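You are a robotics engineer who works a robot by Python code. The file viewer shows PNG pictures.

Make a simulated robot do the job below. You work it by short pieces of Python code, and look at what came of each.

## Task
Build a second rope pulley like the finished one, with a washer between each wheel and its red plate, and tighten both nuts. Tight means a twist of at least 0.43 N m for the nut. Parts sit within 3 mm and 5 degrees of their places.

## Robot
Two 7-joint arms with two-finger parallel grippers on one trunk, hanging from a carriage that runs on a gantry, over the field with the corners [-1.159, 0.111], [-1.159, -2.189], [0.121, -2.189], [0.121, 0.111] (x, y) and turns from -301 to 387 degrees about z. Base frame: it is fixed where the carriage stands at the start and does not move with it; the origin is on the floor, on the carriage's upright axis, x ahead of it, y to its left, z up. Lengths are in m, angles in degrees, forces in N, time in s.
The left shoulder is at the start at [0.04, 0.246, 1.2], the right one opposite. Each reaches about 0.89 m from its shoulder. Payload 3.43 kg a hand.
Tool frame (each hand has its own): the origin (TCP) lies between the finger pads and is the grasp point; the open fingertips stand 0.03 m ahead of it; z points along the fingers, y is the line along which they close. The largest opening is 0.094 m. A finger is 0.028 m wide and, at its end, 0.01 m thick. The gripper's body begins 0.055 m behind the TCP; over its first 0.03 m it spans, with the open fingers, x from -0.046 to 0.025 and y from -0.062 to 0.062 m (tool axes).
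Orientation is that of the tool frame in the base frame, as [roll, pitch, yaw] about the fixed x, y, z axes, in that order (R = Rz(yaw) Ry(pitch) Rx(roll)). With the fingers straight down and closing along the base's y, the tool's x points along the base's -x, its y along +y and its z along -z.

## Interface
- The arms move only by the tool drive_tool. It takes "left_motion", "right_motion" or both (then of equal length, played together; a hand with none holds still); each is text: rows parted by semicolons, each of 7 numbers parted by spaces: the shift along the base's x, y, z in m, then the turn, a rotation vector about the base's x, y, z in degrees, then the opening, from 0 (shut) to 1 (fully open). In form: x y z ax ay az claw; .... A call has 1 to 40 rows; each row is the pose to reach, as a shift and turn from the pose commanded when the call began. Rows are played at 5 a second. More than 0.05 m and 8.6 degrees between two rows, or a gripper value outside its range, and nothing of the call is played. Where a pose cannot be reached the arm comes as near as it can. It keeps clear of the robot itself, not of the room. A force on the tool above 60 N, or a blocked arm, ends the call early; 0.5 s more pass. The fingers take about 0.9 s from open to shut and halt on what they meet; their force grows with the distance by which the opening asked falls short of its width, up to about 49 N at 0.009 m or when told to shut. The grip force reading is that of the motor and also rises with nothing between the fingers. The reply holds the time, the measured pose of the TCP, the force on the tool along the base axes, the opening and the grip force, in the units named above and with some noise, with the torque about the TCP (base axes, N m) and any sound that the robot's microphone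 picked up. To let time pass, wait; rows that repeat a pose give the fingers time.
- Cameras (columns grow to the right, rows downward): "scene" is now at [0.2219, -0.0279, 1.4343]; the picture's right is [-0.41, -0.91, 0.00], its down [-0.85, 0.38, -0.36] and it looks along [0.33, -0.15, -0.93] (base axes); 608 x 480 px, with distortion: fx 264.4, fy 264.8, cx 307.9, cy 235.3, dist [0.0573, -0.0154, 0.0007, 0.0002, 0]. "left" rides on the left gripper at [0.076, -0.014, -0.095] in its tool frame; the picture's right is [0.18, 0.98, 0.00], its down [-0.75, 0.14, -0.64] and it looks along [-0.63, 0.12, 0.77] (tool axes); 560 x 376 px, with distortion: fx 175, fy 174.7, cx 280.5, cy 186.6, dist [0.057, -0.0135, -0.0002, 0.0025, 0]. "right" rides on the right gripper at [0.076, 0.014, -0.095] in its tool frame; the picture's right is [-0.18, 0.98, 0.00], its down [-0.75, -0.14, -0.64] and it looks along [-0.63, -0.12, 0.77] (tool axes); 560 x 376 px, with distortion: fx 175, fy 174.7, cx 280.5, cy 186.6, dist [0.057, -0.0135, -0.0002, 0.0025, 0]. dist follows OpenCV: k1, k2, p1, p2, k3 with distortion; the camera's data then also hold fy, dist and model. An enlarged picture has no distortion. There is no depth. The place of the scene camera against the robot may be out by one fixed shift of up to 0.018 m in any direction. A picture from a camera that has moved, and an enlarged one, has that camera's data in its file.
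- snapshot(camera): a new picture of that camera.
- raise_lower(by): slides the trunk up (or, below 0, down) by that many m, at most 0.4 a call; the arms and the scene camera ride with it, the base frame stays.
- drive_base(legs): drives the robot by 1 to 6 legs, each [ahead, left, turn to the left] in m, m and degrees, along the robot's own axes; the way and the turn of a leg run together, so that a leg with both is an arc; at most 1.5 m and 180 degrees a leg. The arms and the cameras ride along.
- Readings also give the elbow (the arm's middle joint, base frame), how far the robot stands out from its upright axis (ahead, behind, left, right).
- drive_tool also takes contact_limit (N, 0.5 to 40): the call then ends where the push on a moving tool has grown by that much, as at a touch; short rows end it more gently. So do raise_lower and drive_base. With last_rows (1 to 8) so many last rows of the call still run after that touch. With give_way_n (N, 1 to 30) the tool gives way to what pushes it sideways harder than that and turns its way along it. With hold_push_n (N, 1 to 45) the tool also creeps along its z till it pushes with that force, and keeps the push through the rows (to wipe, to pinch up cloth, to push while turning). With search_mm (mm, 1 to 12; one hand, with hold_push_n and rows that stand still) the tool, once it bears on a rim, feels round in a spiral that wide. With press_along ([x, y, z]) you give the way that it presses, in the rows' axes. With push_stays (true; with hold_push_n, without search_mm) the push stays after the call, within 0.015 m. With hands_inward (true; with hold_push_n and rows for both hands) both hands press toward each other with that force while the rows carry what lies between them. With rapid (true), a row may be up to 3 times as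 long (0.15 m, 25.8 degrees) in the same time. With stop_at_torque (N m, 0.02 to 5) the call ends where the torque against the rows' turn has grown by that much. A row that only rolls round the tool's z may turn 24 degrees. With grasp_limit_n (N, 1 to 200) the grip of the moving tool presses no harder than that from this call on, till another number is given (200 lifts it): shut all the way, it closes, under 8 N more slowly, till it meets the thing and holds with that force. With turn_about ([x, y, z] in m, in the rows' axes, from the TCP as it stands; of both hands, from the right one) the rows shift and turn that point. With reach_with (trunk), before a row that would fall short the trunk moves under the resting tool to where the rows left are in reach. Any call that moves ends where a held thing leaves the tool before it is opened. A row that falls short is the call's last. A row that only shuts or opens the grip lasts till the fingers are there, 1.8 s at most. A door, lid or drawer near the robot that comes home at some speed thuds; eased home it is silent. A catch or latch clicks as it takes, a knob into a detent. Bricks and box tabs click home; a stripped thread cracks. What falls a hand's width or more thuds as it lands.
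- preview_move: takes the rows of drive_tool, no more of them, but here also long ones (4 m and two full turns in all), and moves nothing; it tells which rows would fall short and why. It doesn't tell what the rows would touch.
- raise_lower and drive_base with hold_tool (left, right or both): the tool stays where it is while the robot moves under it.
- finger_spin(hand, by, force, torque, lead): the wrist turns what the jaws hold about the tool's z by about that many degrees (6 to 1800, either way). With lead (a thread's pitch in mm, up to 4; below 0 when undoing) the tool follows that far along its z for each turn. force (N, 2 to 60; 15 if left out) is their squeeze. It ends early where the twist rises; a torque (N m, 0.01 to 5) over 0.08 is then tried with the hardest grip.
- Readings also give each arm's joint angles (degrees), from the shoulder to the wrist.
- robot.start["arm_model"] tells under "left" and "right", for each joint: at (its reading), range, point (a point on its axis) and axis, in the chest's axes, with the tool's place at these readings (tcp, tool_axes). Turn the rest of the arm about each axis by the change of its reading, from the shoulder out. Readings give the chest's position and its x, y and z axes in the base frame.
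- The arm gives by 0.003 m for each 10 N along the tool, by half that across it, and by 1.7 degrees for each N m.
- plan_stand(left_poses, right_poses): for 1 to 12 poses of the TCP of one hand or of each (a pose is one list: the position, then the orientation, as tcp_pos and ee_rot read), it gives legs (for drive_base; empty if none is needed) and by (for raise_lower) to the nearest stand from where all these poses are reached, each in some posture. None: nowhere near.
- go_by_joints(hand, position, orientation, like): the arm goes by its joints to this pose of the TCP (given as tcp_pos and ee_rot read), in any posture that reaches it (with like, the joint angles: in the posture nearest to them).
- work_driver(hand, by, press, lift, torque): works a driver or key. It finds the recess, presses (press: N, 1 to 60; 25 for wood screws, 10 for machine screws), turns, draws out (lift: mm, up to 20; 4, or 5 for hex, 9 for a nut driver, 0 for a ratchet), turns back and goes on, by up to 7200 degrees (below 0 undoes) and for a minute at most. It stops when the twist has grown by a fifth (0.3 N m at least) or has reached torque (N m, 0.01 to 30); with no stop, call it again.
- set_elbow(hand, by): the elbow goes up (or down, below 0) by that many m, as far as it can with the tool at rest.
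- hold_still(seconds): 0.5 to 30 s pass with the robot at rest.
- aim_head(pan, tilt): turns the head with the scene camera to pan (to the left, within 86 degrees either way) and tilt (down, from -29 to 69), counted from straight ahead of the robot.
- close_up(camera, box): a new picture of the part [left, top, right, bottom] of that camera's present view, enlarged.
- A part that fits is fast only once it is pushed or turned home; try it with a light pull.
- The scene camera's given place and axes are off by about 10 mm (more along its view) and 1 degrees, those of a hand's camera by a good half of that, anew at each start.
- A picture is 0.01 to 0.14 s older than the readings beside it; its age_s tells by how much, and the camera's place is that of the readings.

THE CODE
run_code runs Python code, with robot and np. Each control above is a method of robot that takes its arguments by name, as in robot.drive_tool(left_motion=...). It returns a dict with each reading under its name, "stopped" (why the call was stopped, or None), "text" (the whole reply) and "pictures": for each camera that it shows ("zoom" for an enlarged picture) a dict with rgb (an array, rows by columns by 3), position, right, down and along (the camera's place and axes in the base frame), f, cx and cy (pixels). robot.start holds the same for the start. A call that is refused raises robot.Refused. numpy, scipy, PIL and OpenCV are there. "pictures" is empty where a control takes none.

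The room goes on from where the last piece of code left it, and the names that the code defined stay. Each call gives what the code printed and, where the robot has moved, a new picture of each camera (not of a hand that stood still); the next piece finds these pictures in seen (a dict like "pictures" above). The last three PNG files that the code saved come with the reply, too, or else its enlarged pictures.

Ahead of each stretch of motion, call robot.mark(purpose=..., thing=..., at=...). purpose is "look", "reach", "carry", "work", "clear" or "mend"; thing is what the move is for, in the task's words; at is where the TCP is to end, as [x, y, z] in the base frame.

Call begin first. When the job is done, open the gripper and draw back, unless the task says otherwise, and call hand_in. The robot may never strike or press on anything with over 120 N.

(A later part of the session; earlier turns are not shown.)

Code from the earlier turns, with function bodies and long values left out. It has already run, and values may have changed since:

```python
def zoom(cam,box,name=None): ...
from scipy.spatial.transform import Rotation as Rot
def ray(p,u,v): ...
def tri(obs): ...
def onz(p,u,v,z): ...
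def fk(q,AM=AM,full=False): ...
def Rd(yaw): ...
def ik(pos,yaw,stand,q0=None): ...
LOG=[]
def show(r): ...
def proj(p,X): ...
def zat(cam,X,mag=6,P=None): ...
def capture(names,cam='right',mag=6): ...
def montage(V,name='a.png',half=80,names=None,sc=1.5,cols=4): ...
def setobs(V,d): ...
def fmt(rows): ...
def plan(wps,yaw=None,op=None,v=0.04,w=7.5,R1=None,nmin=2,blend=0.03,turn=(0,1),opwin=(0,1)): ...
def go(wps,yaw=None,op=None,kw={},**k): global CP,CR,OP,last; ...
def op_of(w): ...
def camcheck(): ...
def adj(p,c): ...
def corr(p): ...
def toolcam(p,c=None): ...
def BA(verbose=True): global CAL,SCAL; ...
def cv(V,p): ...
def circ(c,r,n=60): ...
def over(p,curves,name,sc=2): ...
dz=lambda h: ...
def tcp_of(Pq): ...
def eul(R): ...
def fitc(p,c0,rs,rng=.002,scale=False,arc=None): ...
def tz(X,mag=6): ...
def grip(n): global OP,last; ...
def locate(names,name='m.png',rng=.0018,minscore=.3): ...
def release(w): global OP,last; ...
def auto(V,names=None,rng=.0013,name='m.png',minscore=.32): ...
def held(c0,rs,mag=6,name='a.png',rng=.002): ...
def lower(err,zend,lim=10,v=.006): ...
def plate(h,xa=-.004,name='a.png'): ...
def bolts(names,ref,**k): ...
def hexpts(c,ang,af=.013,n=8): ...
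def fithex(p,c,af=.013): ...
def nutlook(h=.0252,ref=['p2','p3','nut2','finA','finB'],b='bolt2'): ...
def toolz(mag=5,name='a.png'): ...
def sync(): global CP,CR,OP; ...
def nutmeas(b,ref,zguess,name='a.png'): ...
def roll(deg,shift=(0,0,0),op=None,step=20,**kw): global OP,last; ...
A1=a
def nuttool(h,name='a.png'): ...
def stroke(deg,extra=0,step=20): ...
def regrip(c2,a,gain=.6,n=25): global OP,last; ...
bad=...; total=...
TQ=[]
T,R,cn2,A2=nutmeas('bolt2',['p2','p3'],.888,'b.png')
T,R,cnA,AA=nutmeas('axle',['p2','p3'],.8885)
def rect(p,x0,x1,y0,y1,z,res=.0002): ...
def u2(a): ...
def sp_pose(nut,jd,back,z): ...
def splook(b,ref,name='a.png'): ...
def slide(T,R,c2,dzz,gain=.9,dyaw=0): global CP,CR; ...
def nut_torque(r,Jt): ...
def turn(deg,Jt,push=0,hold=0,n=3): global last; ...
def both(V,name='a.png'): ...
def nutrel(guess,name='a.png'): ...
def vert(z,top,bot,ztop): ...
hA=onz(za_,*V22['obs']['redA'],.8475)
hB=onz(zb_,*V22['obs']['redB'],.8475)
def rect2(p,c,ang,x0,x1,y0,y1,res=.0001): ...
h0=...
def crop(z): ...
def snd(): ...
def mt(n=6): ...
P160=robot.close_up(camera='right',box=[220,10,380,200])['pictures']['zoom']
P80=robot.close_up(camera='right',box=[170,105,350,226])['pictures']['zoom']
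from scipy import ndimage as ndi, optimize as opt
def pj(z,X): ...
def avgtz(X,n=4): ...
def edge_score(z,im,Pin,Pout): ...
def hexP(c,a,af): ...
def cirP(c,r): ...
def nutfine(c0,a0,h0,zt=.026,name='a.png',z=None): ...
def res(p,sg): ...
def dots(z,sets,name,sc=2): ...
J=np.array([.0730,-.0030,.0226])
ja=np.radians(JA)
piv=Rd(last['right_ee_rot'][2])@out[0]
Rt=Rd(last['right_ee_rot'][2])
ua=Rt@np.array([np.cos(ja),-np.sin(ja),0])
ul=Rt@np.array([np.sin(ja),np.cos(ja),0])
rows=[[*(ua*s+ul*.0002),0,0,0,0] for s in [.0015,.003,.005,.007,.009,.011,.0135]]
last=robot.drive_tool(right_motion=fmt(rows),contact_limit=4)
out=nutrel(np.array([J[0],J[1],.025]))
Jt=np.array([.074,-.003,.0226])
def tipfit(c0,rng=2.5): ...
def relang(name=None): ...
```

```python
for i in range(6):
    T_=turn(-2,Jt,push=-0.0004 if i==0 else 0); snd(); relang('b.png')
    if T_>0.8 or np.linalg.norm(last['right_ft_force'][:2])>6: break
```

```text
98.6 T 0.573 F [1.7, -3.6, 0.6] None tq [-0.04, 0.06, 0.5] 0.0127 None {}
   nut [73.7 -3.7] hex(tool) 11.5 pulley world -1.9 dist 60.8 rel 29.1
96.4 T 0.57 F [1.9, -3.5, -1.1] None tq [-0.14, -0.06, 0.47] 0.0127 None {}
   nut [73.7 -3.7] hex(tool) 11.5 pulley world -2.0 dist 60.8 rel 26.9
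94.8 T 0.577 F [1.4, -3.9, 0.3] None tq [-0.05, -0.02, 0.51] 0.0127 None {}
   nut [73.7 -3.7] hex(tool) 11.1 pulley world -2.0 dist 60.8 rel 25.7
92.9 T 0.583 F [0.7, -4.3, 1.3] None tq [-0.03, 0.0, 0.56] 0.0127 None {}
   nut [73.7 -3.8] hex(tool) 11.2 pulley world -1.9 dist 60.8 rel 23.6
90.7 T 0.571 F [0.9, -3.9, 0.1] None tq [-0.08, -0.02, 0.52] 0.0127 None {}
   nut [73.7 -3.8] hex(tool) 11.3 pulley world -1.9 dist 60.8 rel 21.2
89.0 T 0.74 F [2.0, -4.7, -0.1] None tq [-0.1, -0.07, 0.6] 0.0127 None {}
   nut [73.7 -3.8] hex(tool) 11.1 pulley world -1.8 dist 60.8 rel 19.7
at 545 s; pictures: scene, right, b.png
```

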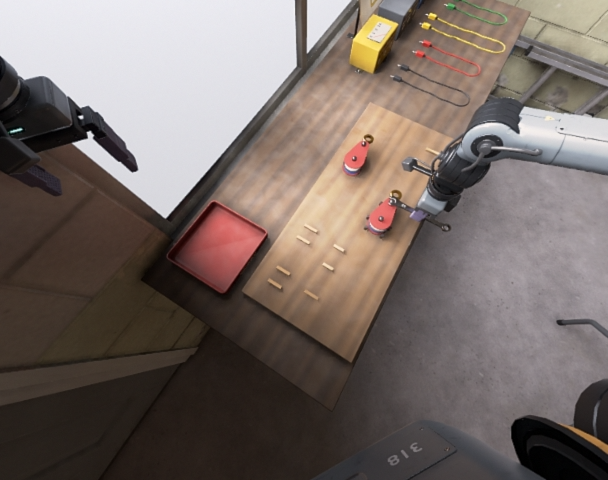

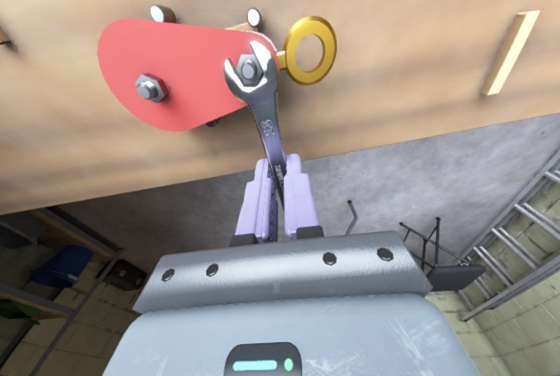

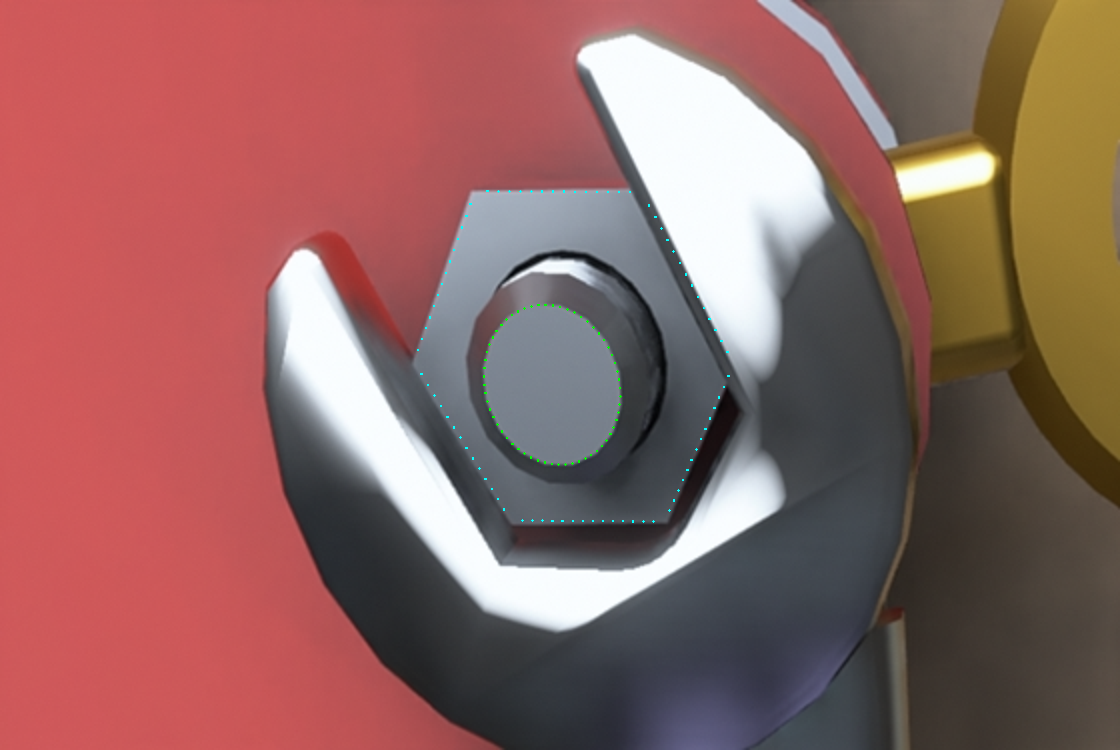

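```python
for i in range(6):
    T_=turn(-2,Jt,push=-0.0003 if i==0 else 0); snd(); relang('b.png')
    if T_>0.92 or np.linalg.norm(last['right_ft_force'][:2])>7: break
```

```text
86.8 T 0.702 F [2.0, -3.6, 0.0] None tq [-0.09, 0.07, 0.55] 0.0127 None {}
   nut [73.7 -3.8] hex(tool) 11.2 pulley world -2.0 dist 60.8 rel 17.6
84.6 T 0.649 F [0.7, -4.4, 0.2] None tq [-0.03, 0.02, 0.58] 0.0128 None {}
   nut [73.6 -4. ] hex(tool) 10.6 pulley world -1.9 dist 60.7 rel 15.8
82.7 T 0.798 F [1.8, -2.4, -0.8] None tq [-0.14, -0.12, 0.65] 0.0127 None {}
   nut [73.7 -4. ] hex(tool) 10.7 pulley world -1.9 dist 60.7 rel 13.9
80.5 T 0.744 F [2.0, -4.0, 1.2] None tq [0.02, -0.11, 0.56] 0.0128 None {}
   nut [73.6 -4. ] hex(tool) 10.6 pulley world -2.1 dist 60.7 rel 11.9
79.0 T 0.813 F [1.9, -2.1, -1.2] None tq [-0.15, -0.08, 0.65] 0.0128 None {}
   nut [73.7 -4. ] hex(tool) 10.8 pulley world -2.0 dist 60.8 rel 10.2
77.0 T 0.916 F [2.9, -4.0, -0.6] None tq [-0.15, -0.11, 0.65] 0.0128 None {}
   nut [73.6 -4. ] hex(tool) 10.7 pulley world -2.0 dist 60.6 rel 8.3
at 550 s; pictures: scene, right, b.png
```

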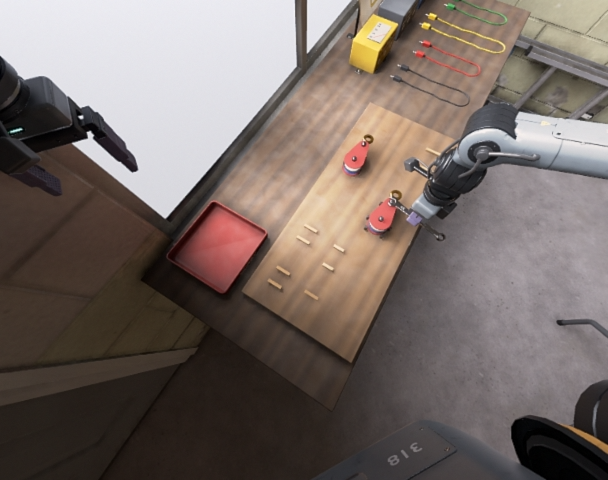

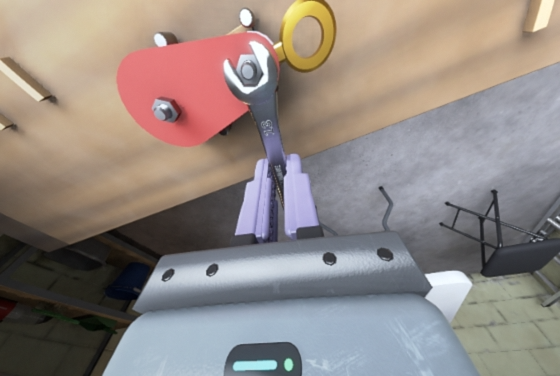

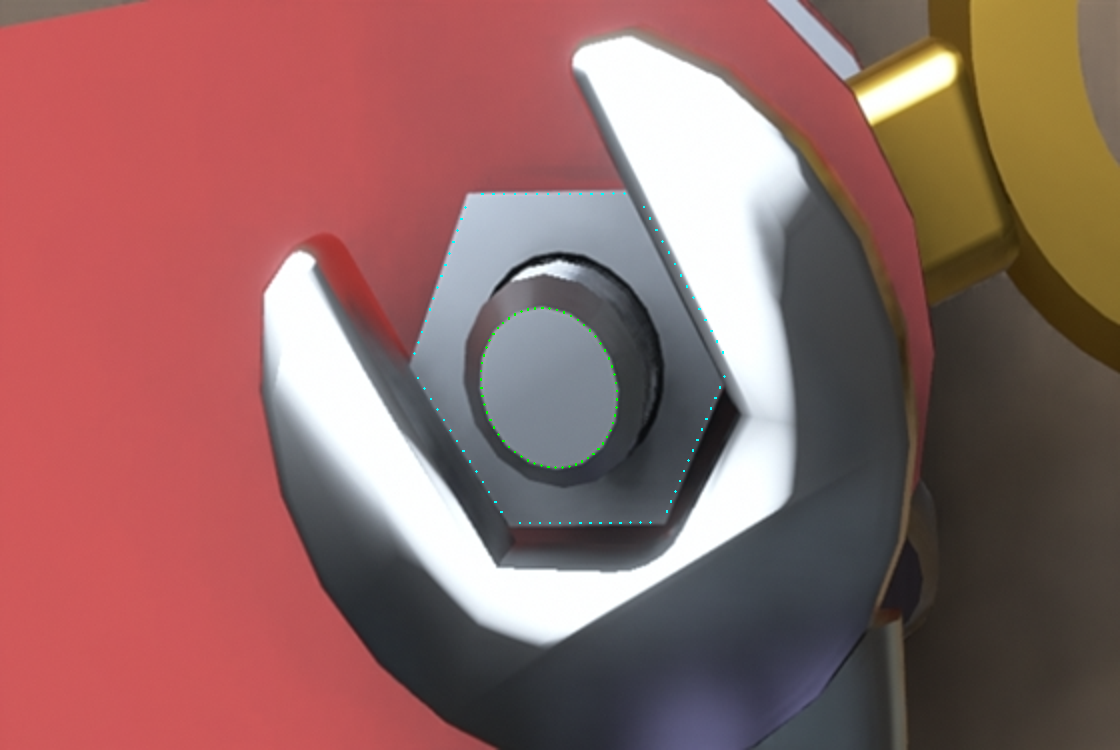

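```python
print(type(LOG),len(LOG)); print(TQ if len(str(TQ))<3000 else str(TQ)[:3000])
if len(LOG): print(type(LOG[0]), LOG[0] if len(str(LOG[0]))<600 else str(LOG[0])[:600])
```

```text
<class 'list'> 0
[(-29.5, 0.15, 0.0123), (-33.9, 0.4, 0.0123), (-38.7, 0.46, 0.0126), (-44.2, 0.38, 0.0127), (-49.3, 0.31, 0.0135)]
at 550 s; pictures: none, as the robot has not moved
```

```python
T_=turn(5.5,Jt); snd(); relang('a.png')
def axlefit(name='b.png',guess=None):
    yaw=last['right_ee_rot'][2]
    g=guess if guess is not None else np.array([Jt[0],Jt[1],.0178])+Rd(yaw).T@np.array([-.061,0.001,0])
    ca,z,im=tipfit(g,3)
    c=ca+[0,0,.0066]
    A=np.arange(0,60,.25); sc=[edge_score(z,im,hexP(c,a,.0127),hexP(c,a,.0133)) for a in A]
    c,a,hh=nutfine(c[:2],A[int(np.argmax(sc))],.0066,zt=c[2],name=name,z=z)
    print('world hex',(yaw-a)%60,'world',np.array(last['right_tcp_pos'])+Rd(yaw)@c)
    return c,a
cA,aA=axlefit()
```

```text
80.9 T 0.053 F [0.1, -0.7, -0.7] None tq [-0.01, 0.0, 0.04] 0.0127 None {}
   nut [73.6 -3.4] hex(tool) 11.8 pulley world -0.1 dist 60.7 rel 9.2
nut [ 64.14 -63.34  24.4 ] hex 25.4 protr [7.25 0.4 ] scores 7.76 8.29
world hex 55.536092234988466 world [ 0.6148 -0.0673  0.8888]
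at 551 s; pictures: scene, right, a.png, b.png
```

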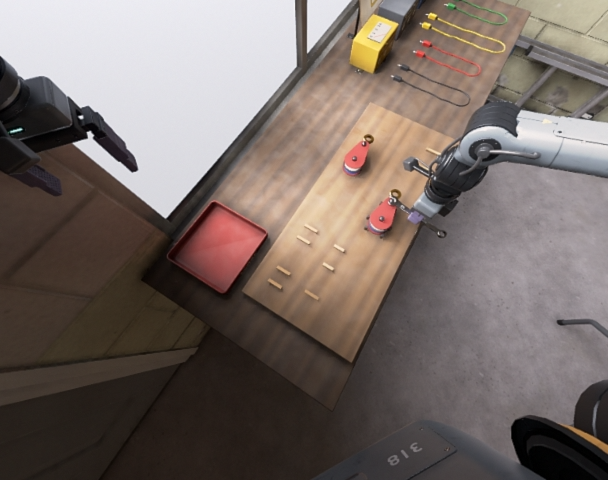

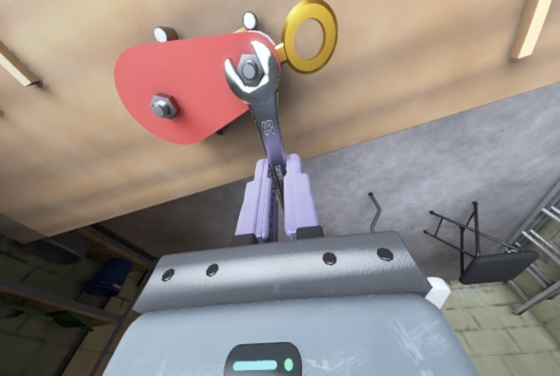

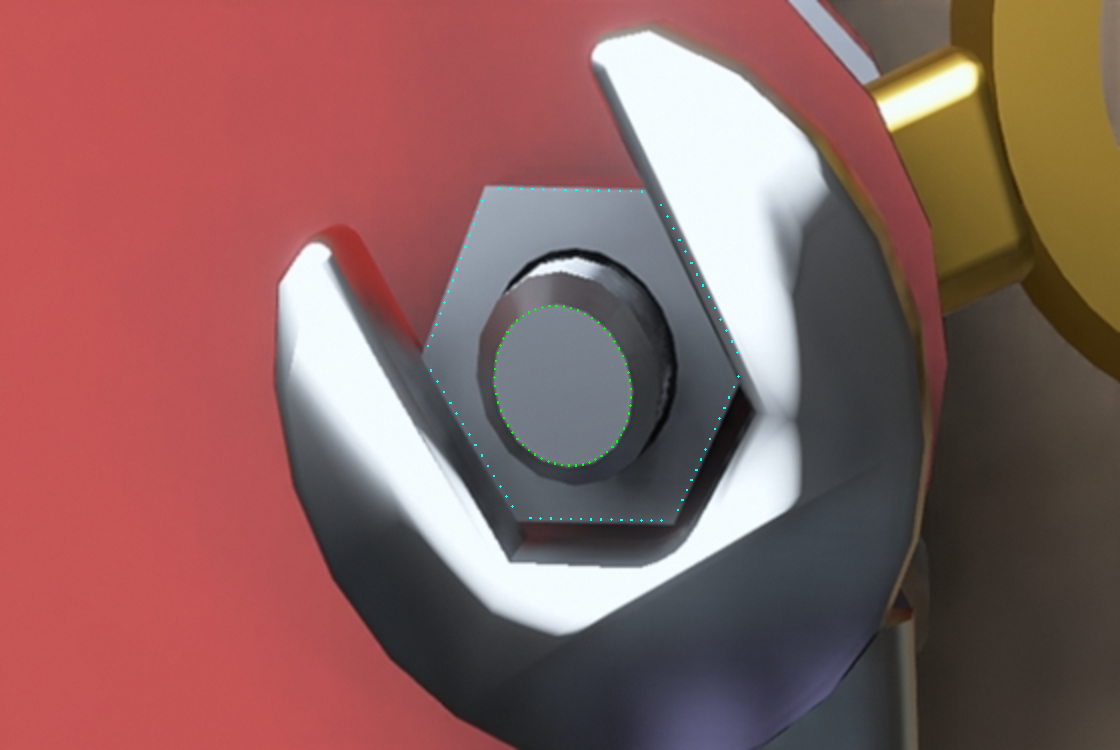

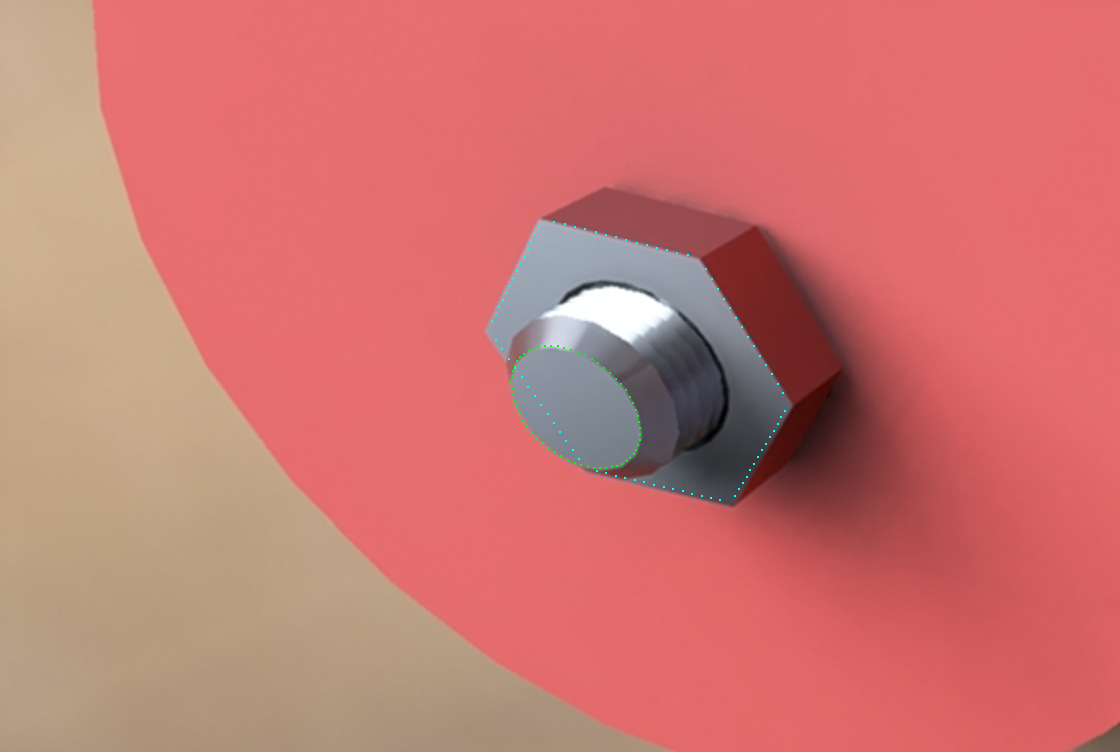

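```python
T_=turn(2.5,Jt,n=1)
Rt=Rd(last['right_ee_rot'][2]); ua=Rt@np.array([np.cos(ja),-np.sin(ja),0]); ul=Rt@np.array([np.sin(ja),np.cos(ja),0])
robot.mark(purpose='clear',thing="nut of the eye's bolt",at=[float(v) for v in np.array(last['right_tcp_pos'])-ua*.024])
rows=[[*(ua*-s),0,0,0,0] for s in [.003,.007,.011,.015,.0195,.024]]
last=robot.drive_tool(right_motion=fmt(rows),contact_limit=5); show(last)
if not last['stopped']:
    sync(); OP=0
    pos,yaw=sp_pose(np.array([0.6152,-0.0673,0.8886]),85.5,0.018,0.9135)
    robot.mark(purpose='reach',thing="nut of the axle",at=[float(v) for v in pos])
    p1,_=sp_pose(np.array([0.6152,-0.0673,0.8886]),85.5,0.026,0.9135)
    go([p1,pos],yaw=yaw,blend=.004)
    out=nutrel(np.array([J[0]+.0174,J[1]-.0046,.0245])); print(out)
```

```text
83.6 T -0.045 F [0.5, 0.3, -0.3] None tq [-0.04, 0.03, -0.08] 0.0127 None {}
{'clock': 553.7, 'stopped': None, 'tcp_pos': [0.6744, -0.1659, 0.9144], 'ee_rot': [179.9, 0.5, 83.6], 'ft_force': [-0.6, -0.4, -0.2], 'ft_torque': [-0.03, 0.0, 0.04], 'gripper_width': 0.0127, 'finger_force': 49.2, 'joint angles': [83.3, 78.4, -105.2, 113.0, -70.9, -9.6, -85.8]}
   right joints allow a turn about the tool's z of : [260.0, -80.0]
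{'clock': 554.7, 'stopped': None, 'tcp_pos': [0.5925, -0.1541, 0.913], 'ee_rot': [180.0, 0.8, 71.0], 'ft_force': [0.3, 0.5, -0.7], 'ft_torque': [-0.01, 0.04, 0.03], 'gripper_width': 0.0127, 'finger_force': 48.9, 'joint angles': [83.9, 74.8, -108.2, 125.6, -71.6, -14.8, -57.6]}
   right joints allow a turn about the tool's z of : [230.0, -110.0]
nut in tool [90.5 -6.4 24.5] score 0.69 along 17.8 lateral 1.15 flat vs jaw 0.1
(array([ 0.0905, -0.0064,  0.0245]), np.float64(15.352505725255721))
at 555 s; pictures: scene, right, a.png
```

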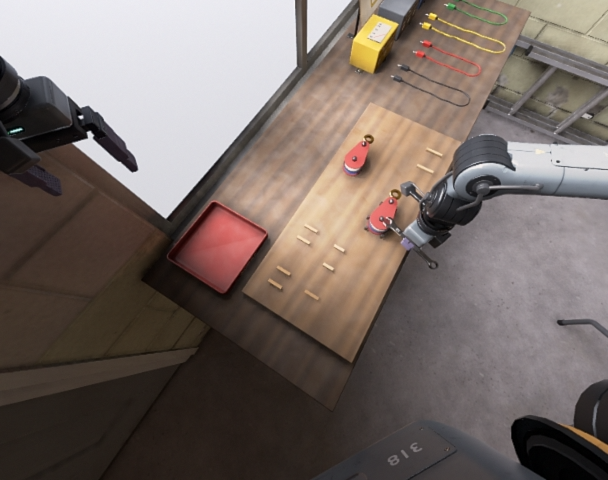

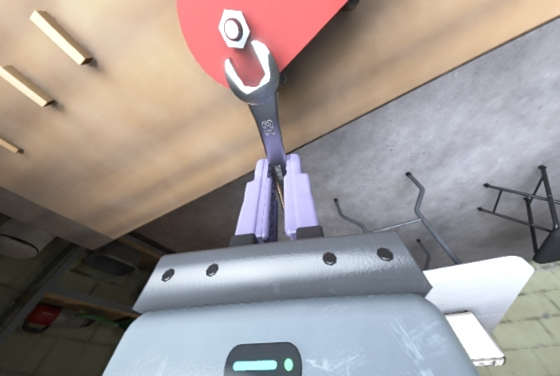

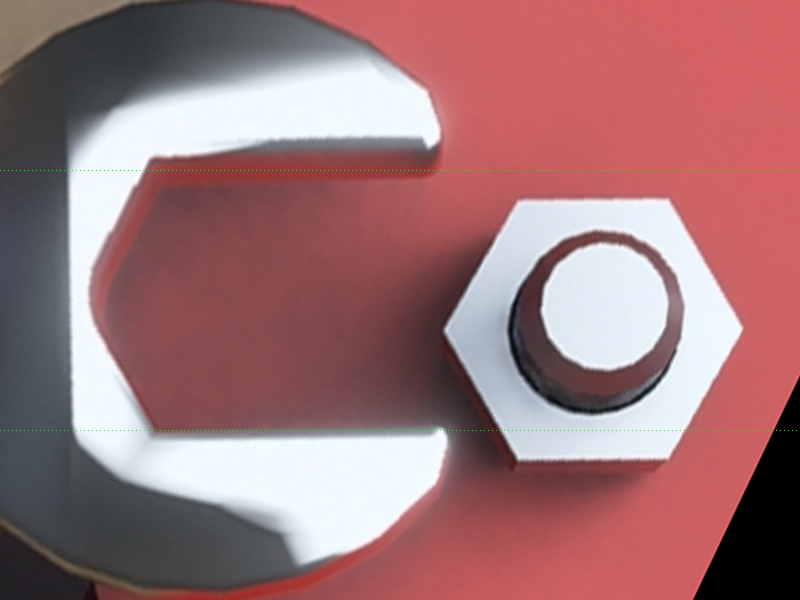

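```python
J=np.array([.0729,-.0035,.0226])
Rt=Rd(last['right_ee_rot'][2]); ua=Rt@np.array([np.cos(ja),-np.sin(ja),0]); ul=Rt@np.array([np.sin(ja),np.cos(ja),0])
rows=[[*(ua*.001+ul*.001),0,0,0,0],[*(ua*.0028+ul*.0014),0,0,0,0]]
last=robot.drive_tool(right_motion=fmt(rows)); show(last)
out=nutrel(np.array([J[0]+.0145,J[1]-.0038,.0245])); print(out)
```

```text
{'clock': 555.3, 'stopped': None, 'tcp_pos': [0.5957, -0.1523, 0.914], 'ee_rot': [180.0, 0.8, 71.0], 'ft_force': [0.0, -0.4, -0.6], 'ft_torque': [0.02, 0.0, 0.0], 'gripper_width': 0.0127, 'finger_force': 49.4, 'joint angles': [83.8, 74.4, -108.1, 124.8, -71.5, -14.5, -58.0]}
   right joints allow a turn about the tool's z of : [230.0, -110.0]
nut in tool [87.1 -8.3 24.5] score 0.65 along 15.0 lateral -1.08 flat vs jaw -0.4
(array([ 0.0871, -0.0083,  0.0245]), np.float64(14.923183099645053))
at 555 s; pictures: scene, a.png
```

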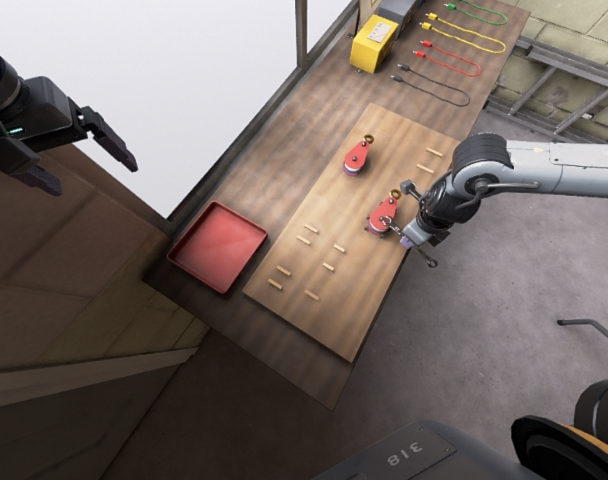

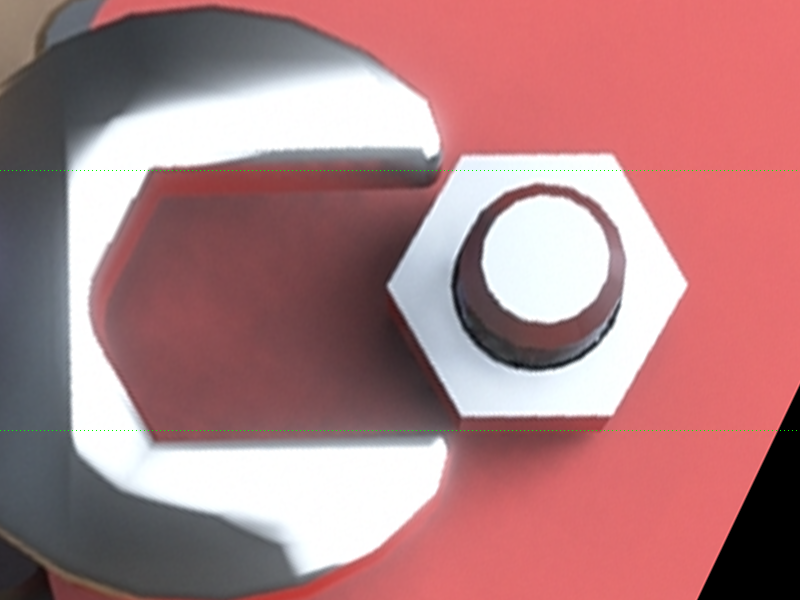

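```python
def rel_(c):
    d=(c-J)[:2]; return d@[np.cos(ja),-np.sin(ja)], d@[np.sin(ja),np.cos(ja)]
al,lat=rel_(out[0])
for i in range(3):
    if abs(lat-.0001)<.00045: break
    last=robot.drive_tool(right_motion=fmt([[*(ua*max(0,al-.0146)+ul*(lat-.0001)*.8),0,0,0,0]])); 
    out=nutrel(np.array([J[0]+.0142,J[1]-.0038,.0245])); al,lat=rel_(out[0])
if abs(lat-.0001)<.00045:
    robot.mark(purpose='work',thing="nut of the axle",at=[float(v) for v in np.array(last['right_tcp_pos'])+ua*al])
    rows=[[*(ua*s+[0,0,-.0005]),0,0,0,0] for s in np.linspace(.0015,al-.0008,7)]
    last=robot.drive_tool(right_motion=fmt(rows),contact_limit=4); show(last)
    out=nutrel(np.array([J[0]+.001,J[1],.0245])); print(out)
```

```text
nut in tool [87.2 -6.8 24.5] score 0.63 along 14.7 lateral 0.48 flat vs jaw -0.2
{'clock': 557.5, 'stopped': None, 'tcp_pos': [0.5952, -0.1369, 0.9105], 'ee_rot': [179.9, 0.8, 71.1], 'ft_force': [-0.9, -1.1, 0.6], 'ft_torque': [0.03, 0.01, 0.03], 'gripper_width': 0.0127, 'finger_force': 49.0, 'joint angles': [83.5, 71.6, -107.6, 123.1, -71.6, -14.1, -56.8]}
   right joints allow a turn about the tool's z of : [230.0, -110.0]
nut in tool [72.1 -4.2 24.5] score 0.39 along -0.6 lateral -0.9 flat vs jaw -6.5
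(array([ 0.0721, -0.0042,  0.0245]), np.float64(8.825334424434736))
at 558 s; pictures: scene, right, a.png
```

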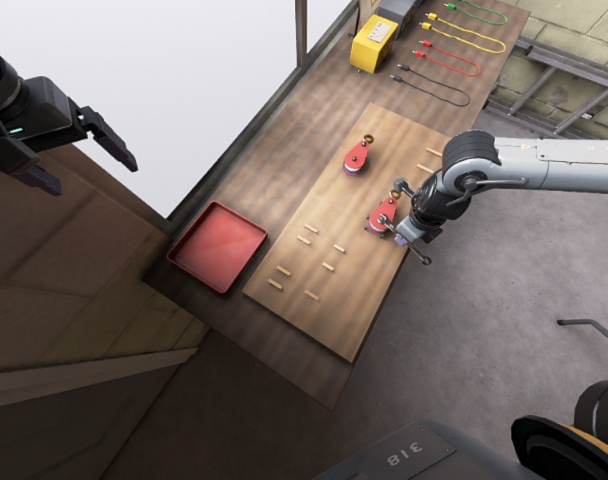

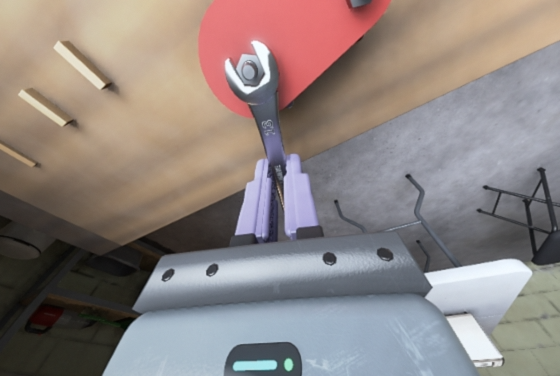

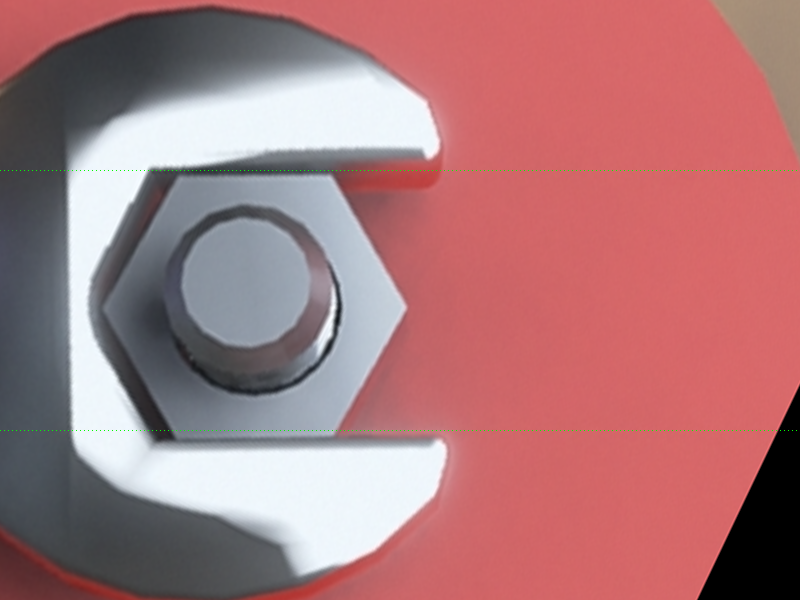

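```python
Jt=np.array([.0737,-.0034,.0226])
def relang2(name=None):
    yaw=last['right_ee_rot'][2]; zt=.0158
    cb,z,im=tipfit(np.array([Jt[0],Jt[1],zt]),1.6)
    c=cb+[0,0,.0066]
    A=np.arange(6,20,.25); sc=[edge_score(z,im,hexP(c,a,.0127),hexP(c,a,.0133)) for a in A]
    a0=A[int(np.argmax(sc))]
    r=opt.minimize(lambda p:-edge_score(z,im,hexP(c+[p[0]/1e3,p[1]/1e3,0],p[2]*5,.0127),hexP(c+[p[0]/1e3,p[1]/1e3,0],p[2]*5,.0133)),[0,0,a0/5],method='Nelder-Mead',options=dict(initial_simplex=np.vstack([[0,0,a0/5],[0,0,a0/5]+np.eye(3)*.1])))
    a=r.x[2]*5
    Rw=Rd(yaw).T; o=cb+[0,0,.0135]
    ze=tz(o+Rw@[.028,-.023,0],4); I=ze['rgb'].astype(float); red=(I[...,0]-I[...,1])/(I.sum(2)+1)
    pts=[]
    for x in np.linspace(.018,.042,13):
        ys=np.linspace(-.034,-.012,440); u=pj(ze,o+np.stack([x+0*ys,ys,0*ys],1)@Rw.T)
        v=ndi.map_coordinates(red,[u[:,1],u[:,0]],order=1,mode='nearest'); g=ndi.gaussian_filter1d(v,4,order=1)
        pts.append([x,ys[np.argmax(g)]])
    pts=np.array(pts); k=np.polyfit(pts[:,0],pts[:,1],1); e=np.degrees(np.arctan(k[0]))
    if name: dots(z,[(hexP(c+[r.x[0]/1e3,r.x[1]/1e3,0],a,.013),'cyan'),(cirP(cb,.003),'lime')],name)
    print('   nut',(cb[:2]*1e3).round(1),'hex(tool)',round(a,1),'edge world',round(e,1),'res',round(np.std(np.polyval(k,pts[:,0])-pts[:,1])*1e3,2),'rel',round((yaw-a-e)%60,1))
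    return (yaw-a-e)%60
r0=relang2('a.png')
for d in (-3,-2,-1.5,-1.5,-1.5,-1.25,-1.25,-1.25):
    T_=turn(d,Jt); snd(); r1=relang2('b.png')
    if T_>0.75 or np.linalg.norm(last['right_ft_force'][:2])>6.5: break
```

```text
nut [73.5 -3.2] hex(tool) 15.0 edge world 11.1 res 0.01 rel 45.0
68.1 T 0.037 F [-0.1, -1.8, 0.3] None tq [0.06, 0.03, 0.0] 0.0127 None {}
   nut [73.6 -2.9] hex(tool) 12.9 edge world 10.7 res 0.01 rel 44.5
66.1 T 0.023 F [-1.1, -1.8, 0.6] None tq [-0.01, 0.01, 0.05] 0.0127 None {}
   nut [73.6 -2.9] hex(tool) 12.8 edge world 9.1 res 0.02 rel 44.1
65.3 T 0.583 F [0.9, -3.3, 0.1] None tq [-0.01, 0.04, 0.43] 0.0127 None {}
   nut [73.6 -3.2] hex(tool) 12.2 edge world 8.8 res 0.02 rel 44.3
64.1 T 0.684 F [0.8, -4.1, 1.2] None tq [-0.02, 0.08, 0.51] 0.0127 None {}
   nut [73.5 -3.5] hex(tool) 12.0 edge world 9.1 res 0.02 rel 43.0
62.6 T 0.69 F [1.5, -2.9, -0.3] None tq [-0.13, -0.02, 0.5] 0.0127 None {}
   nut [73.5 -3.7] hex(tool) 11.0 edge world 9.1 res 0.02 rel 42.5
61.0 T 0.777 F [2.2, -2.8, 0.3] None tq [-0.05, 0.02, 0.54] 0.0127 None {}
   nut [73.5 -3.8] hex(tool) 11.0 edge world 9.0 res 0.02 rel 41.0
at 562 s; pictures: scene, right, a.png, b.png
```

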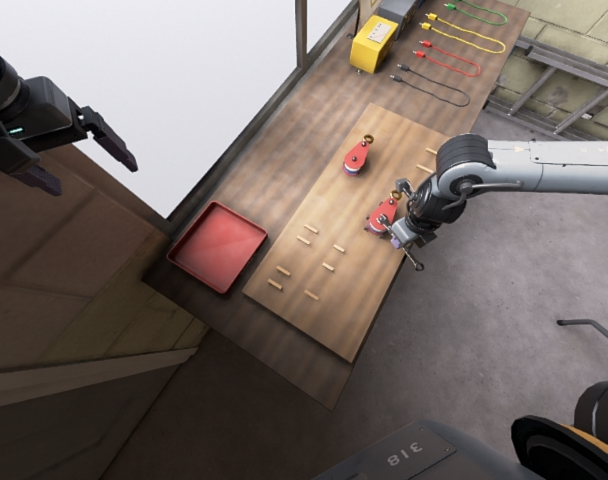

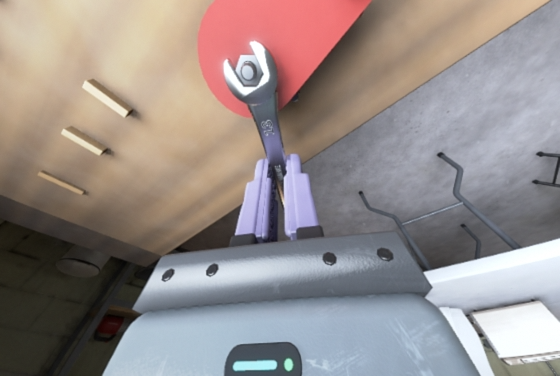

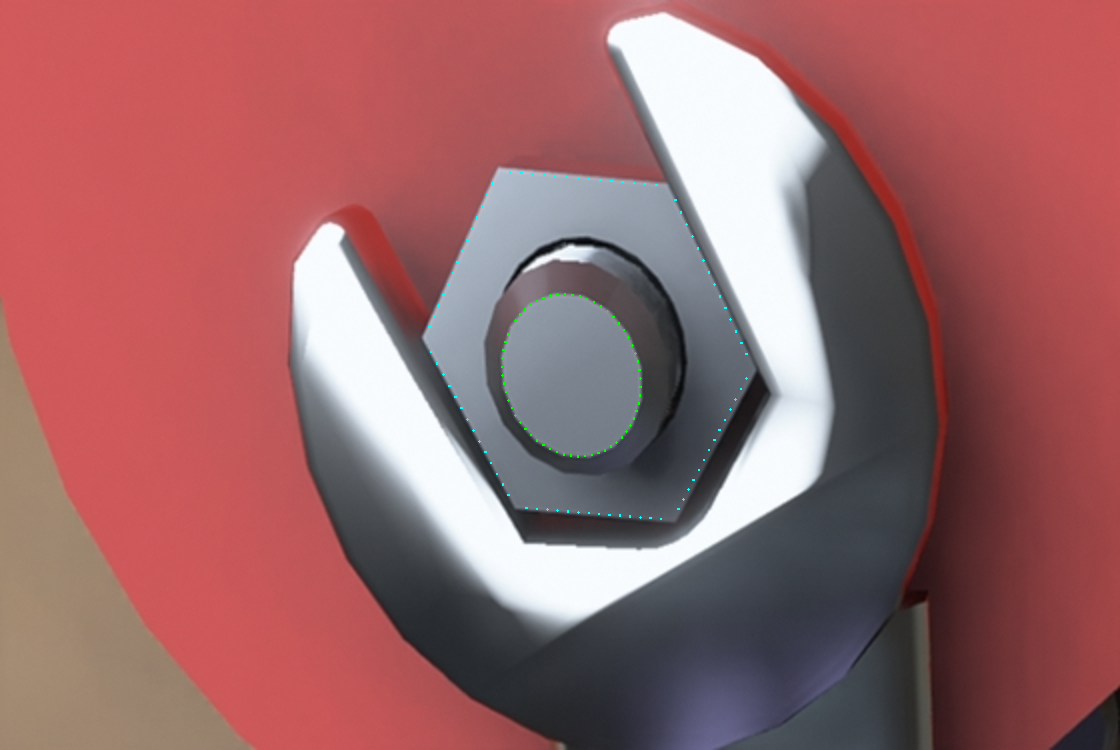

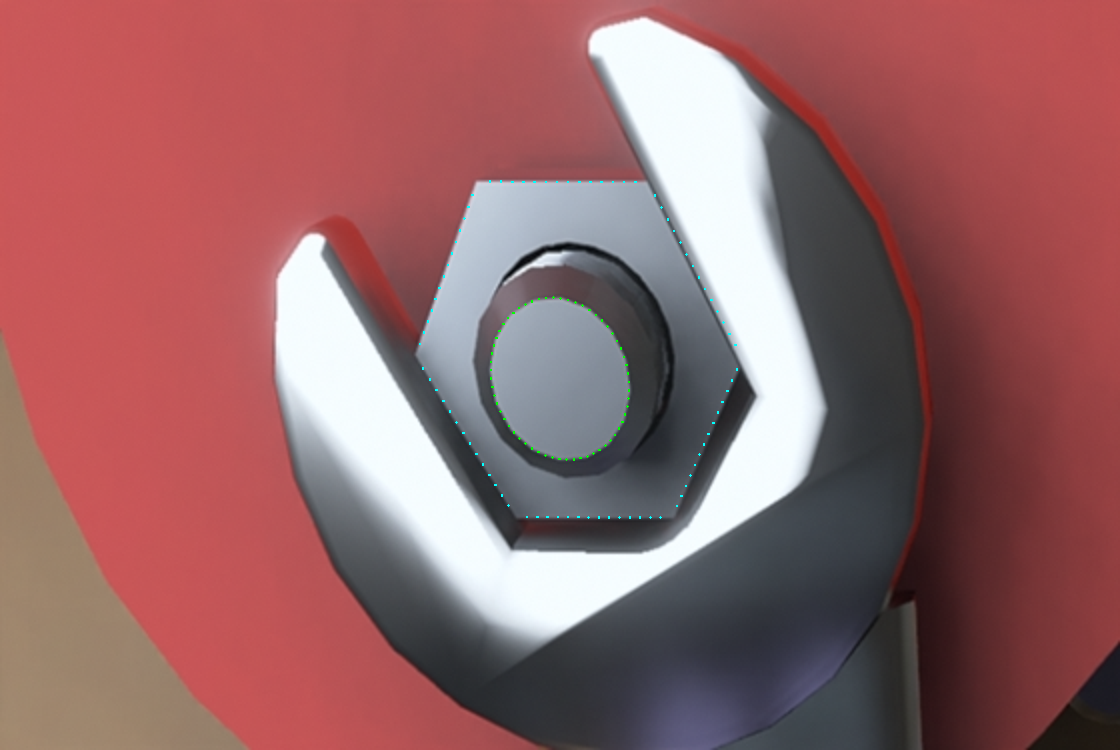

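```python
T_=turn(7.5,Jt); snd(); relang2()
z0=tz([0,0,.02],6)
def worldcam(P,rot,tcp):
    Rw=Rot.from_euler('xyz',rot,degrees=True).as_matrix()
    return dict(rgb=P['rgb'],f=P['f'],cx=P['cx'],cy=P['cy'],position=np.array(tcp)+Rw@z0['position'],right=Rw@z0['right'],down=Rw@z0['down'],along=Rw@z0['along'])
W80=worldcam(P80,[179.9,.2,79.2],[0.6776,-0.0691,0.9139]); W160=worldcam(P160,[-179.9,.2,-160.5],[0.6774,-0.0686,0.9139])
def tipw(Wc,g):
    im=ndi.gaussian_filter(Wc['rgb'].astype(float),(.5,.5,0))
    def f(p):
        cb=np.array([p[0]/1e3,p[1]/1e3,.8952]); return -edge_score(Wc,im,cirP(cb,.0028),cirP(cb,.0032))
    r=opt.minimize(f,g*1e3,method='Nelder-Mead',options=dict(initial_simplex=np.vstack([g*1e3,g*1e3+np.eye(2)*.15])))
    return np.array([r.x[0]/1e3,r.x[1]/1e3,.8952])
def bp(Wc,u,v,z):
    d=Wc['along']+Wc['right']*(u-Wc['cx'])/Wc['f']+Wc['down']*(v-Wc['cy'])/Wc['f']; return Wc['position']+d*(z-Wc['position'][2])/d[2]
t80=tipw(W80,bp(W80,285/2,572/2,.8952)[:2]); t160=tipw(W160,bp(W160,278,166,.8952)[:2]); print(t80,t160)
def outline(Wc,t,angs):
    I=Wc['rgb'].astype(float); red=(I[...,0]-I[...,1])/(I.sum(2)+1); out=[]
    for a in np.radians(angs):
        rs=np.linspace(.024,.034,400); u=pj(Wc,t+np.stack([rs*np.cos(a),rs*np.sin(a),-.0135+0*rs],1))
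        v=ndi.map_coordinates(I[...,0]-I[...,1],[u[:,1],u[:,0]],order=1); g=ndi.gaussian_filter1d(v,6,order=1); out.append(u[np.argmin(g)])
    return np.array(out)
angs=np.arange(150,275,2.5)
o80=outline(W80,t80,angs); o160=outline(W160,t160,angs)
for dzz in np.arange(.0126,.0146,.0002):
    r80=np.array([np.linalg.norm((bp(W80,*u,.8952-dzz)-t80)[:2]) for u in o80]); r160=np.array([np.linalg.norm((bp(W160,*u,.8952-dzz)-t160)[:2]) for u in o160])
    print(round(dzz*1e3,1),round(np.median(r80)*1e3,2),round(np.median(r160)*1e3,2),'diff',round(np.median(r80-r160)*1e3,2))
dots(W80,[(cirP(t80,.003),'lime'),(np.array([bp(W80,*u,.88) for u in o80]),'cyan')],'a.png')
dots(W160,[(cirP(t160,.003),'lime'),(np.array([bp(W160,*u,.88) for u in o160]),'cyan')],'b.png')
```

```text
67.7 T 0.041 F [-0.8, -3.1, -0.9] None tq [0.03, 0.0, 0.02] 0.0127 None {}
   nut [73.5 -3.3] hex(tool) 15.8 edge world 10.3 res 0.01 rel 41.6
[ 0.6171 -0.0676  0.8952] [ 0.6175 -0.0676  0.8952]
12.6 26.81 28.09 diff -1.28
12.8 27.02 28.1 diff -1.07
13.0 27.23 28.11 diff -0.86
13.2 27.43 28.12 diff -0.65
13.4 27.64 28.13 diff -0.42
13.6 27.86 28.14 diff -0.2
13.8 28.06 28.15 diff 0.03
14.0 28.27 28.16 diff 0.22
14.2 28.48 28.16 diff 0.39
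14.4 28.69 28.17 diff 0.56
at 563 s; pictures: scene, right, a.png, b.png
```

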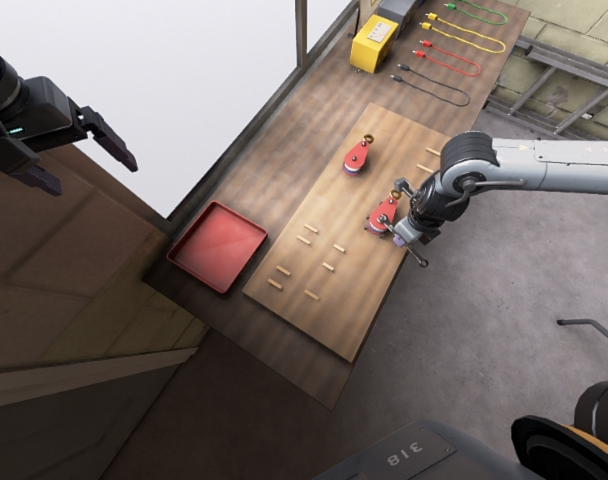

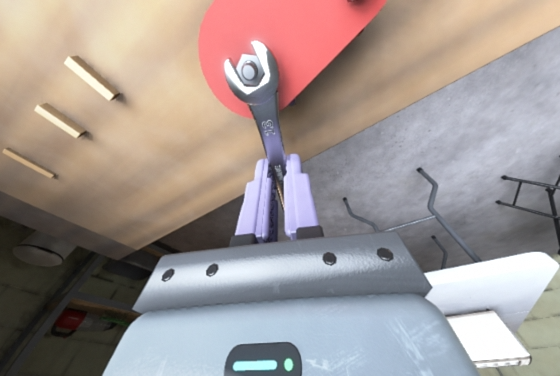

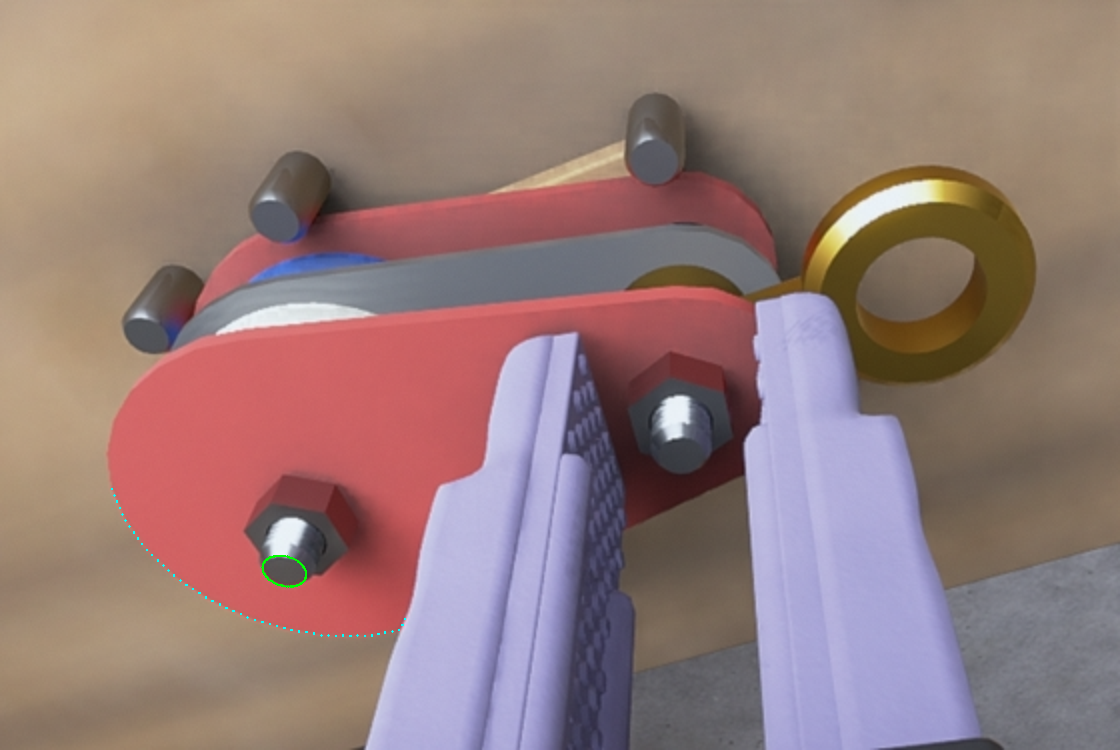

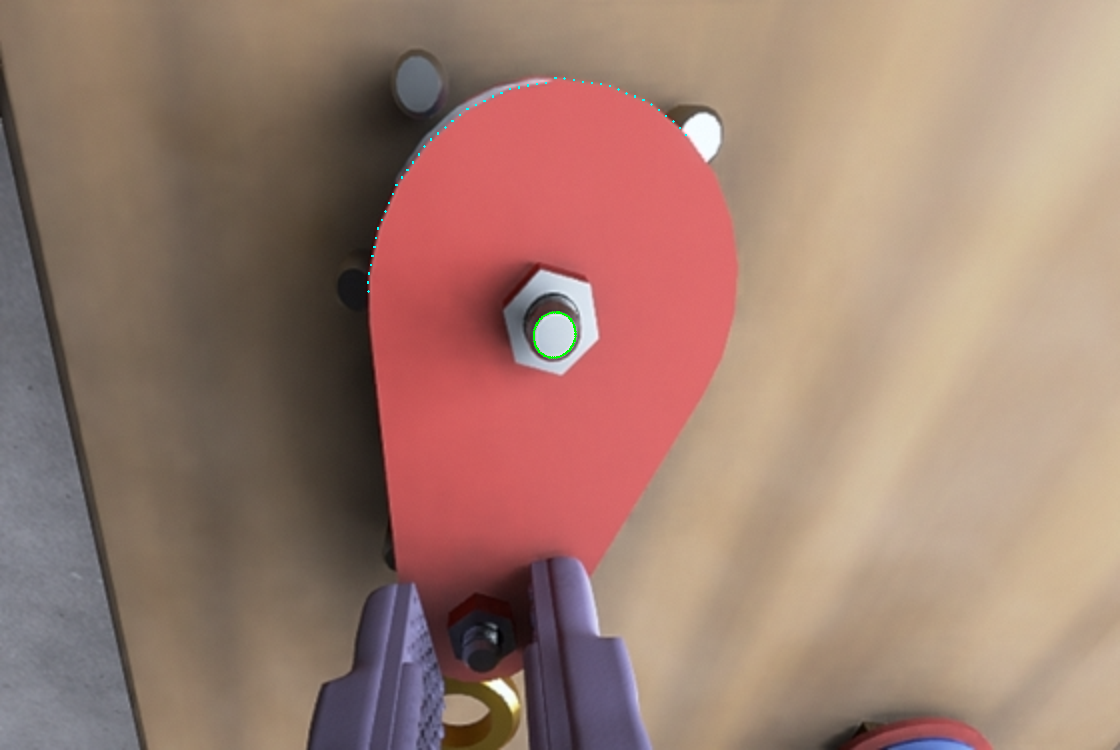

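```python
for n in ['SP1','SP2','SP3','SP4','SP5','SP6','SP7','SP8','SPs']:
    s=globals()[n]
    if isinstance(s,dict) and 'text' in s:
        keep=[l for l in s['text'].split('\n') if not l.startswith(('left','chest','head','stands','trunk','robot x','right_elbow','right_joint','right joints'))]
        print(n,' | '.join(keep)); print()
    else: print(n,type(s),str(s)[:300])
print(total,h0,bad,A1,A2,AA,hA,hB)
```

```text
SP1 <class 'dict'> {'position': array([ 0.648 , -0.1498,  1.0068]), 'right': array([-0.9353,  0.3539,  0.0086]), 'down': array([0.2745, 0.7098, 0.6487]), 'along': array([ 0.2235,  0.609 , -0.761 ]), 'f': 534.9, 'cx': 813.2, 'cy': 256.3, 'age_s': 0.027, 'rgb': array([[[109, 109, 118],
        [106, 106, 114],
        [
SP2 <class 'dict'> {'position': array([ 0.6971, -0.1451,  1.0532]), 'right': array([-0.983 ,  0.1835,  0.0017]), 'down': array([0.1415, 0.7524, 0.6433]), 'along': array([ 0.1168,  0.6326, -0.7656]), 'f': 1061.5, 'cx': 893.8, 'cy': 708.2, 'age_s': 0.045, 'rgb': array([[[150, 130, 109],
        [147, 126, 106],
        
SP3 <class 'dict'> {'position': array([ 0.8201, -0.1136,  0.9844]), 'right': array([-0.983 ,  0.1833,  0.0051]), 'down': array([0.1438, 0.753 , 0.6422]), 'along': array([ 0.1139,  0.632 , -0.7666]), 'f': 1078.2, 'cx': 227.6, 'cy': 1023.2, 'age_s': 0.051, 'rgb': array([[[132, 111,  94],
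        [126, 107,  89],
       
SP4 <class 'dict'> {'position': array([ 0.8201, -0.1136,  0.9844]), 'right': array([-0.983 ,  0.1833,  0.0051]), 'down': array([0.1438, 0.753 , 0.6422]), 'along': array([ 0.1139,  0.632 , -0.7666]), 'f': 943.7, 'cx': 1301.3, 'cy': 665.3, 'age_s': 0.051, 'rgb': array([[[177, 155, 130],
        [171, 149, 125],
        
SP5 <class 'dict'> {'position': array([ 0.8201, -0.1136,  0.9844]), 'right': array([-0.983 ,  0.1833,  0.0051]), 'down': array([0.1438, 0.753 , 0.6422]), 'along': array([ 0.1139,  0.632 , -0.7666]), 'f': 337.6, 'cx': 465.1, 'cy': 347.3, 'age_s': 0.051, 'rgb': array([[[162, 139, 117],
        [157, 134, 114],
        [
SP6 <class 'dict'> {'position': array([ 0.8205, -0.1098,  0.9637]), 'right': array([-0.9815,  0.1919, -0.0034]), 'down': array([0.1456, 0.7565, 0.6376]), 'along': array([ 0.1249,  0.6253, -0.7704]), 'f': 844.9, 'cx': 1302.6, 'cy': 610.5, 'age_s': 0.046, 'rgb': array([[[154, 132, 111],
        [150, 128, 108],
        
SP7 <class 'dict'> {'position': array([ 0.8205, -0.1098,  0.9637]), 'right': array([-0.9815,  0.1919, -0.0034]), 'down': array([0.1456, 0.7565, 0.6376]), 'along': array([ 0.1249,  0.6253, -0.7704]), 'f': 302.0, 'cx': 475.2, 'cy': 316.3, 'age_s': 0.046, 'rgb': array([[[154, 131, 115],
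        [149, 127, 111],
        [
SP8 <class 'dict'> {'position': array([ 0.9783, -0.1226,  0.9869]), 'right': array([-0.1865, -0.9825,  0.0018]), 'down': array([-0.751 ,  0.1438,  0.6444]), 'along': array([-0.6333,  0.1189, -0.7647]), 'f': 302.0, 'cx': 290.2, 'cy': 229.5, 'age_s': 0.034, 'rgb': array([[[187, 162, 139],
        [182, 158, 133],
      
SPs <class 'dict'> {'position': array([ 0.3488, -0.0162,  1.5364]), 'right': array([-0.2714, -0.9624,  0.0137]), 'down': array([-0.9044,  0.25  , -0.3458]), 'along': array([ 0.3293, -0.1062, -0.9382]), 'f': 1599.6, 'cx': 438.5, 'cy': 762.0, 'age_s': 0.023, 'rgb': array([[[132, 109,  96],
        [129, 107,  92],
     
1540 0.0031346261774612624 stopped in row 14 (right hand): the torque grew by the amount asked; the commanded pose is now the measured one 21.68333417175236 21.745803066813366 58.95038778877955 [0.326  0.0879 0.8475] [0.3861 0.0879 0.8475]
at 563 s; pictures: none, as the robot has not moved
```

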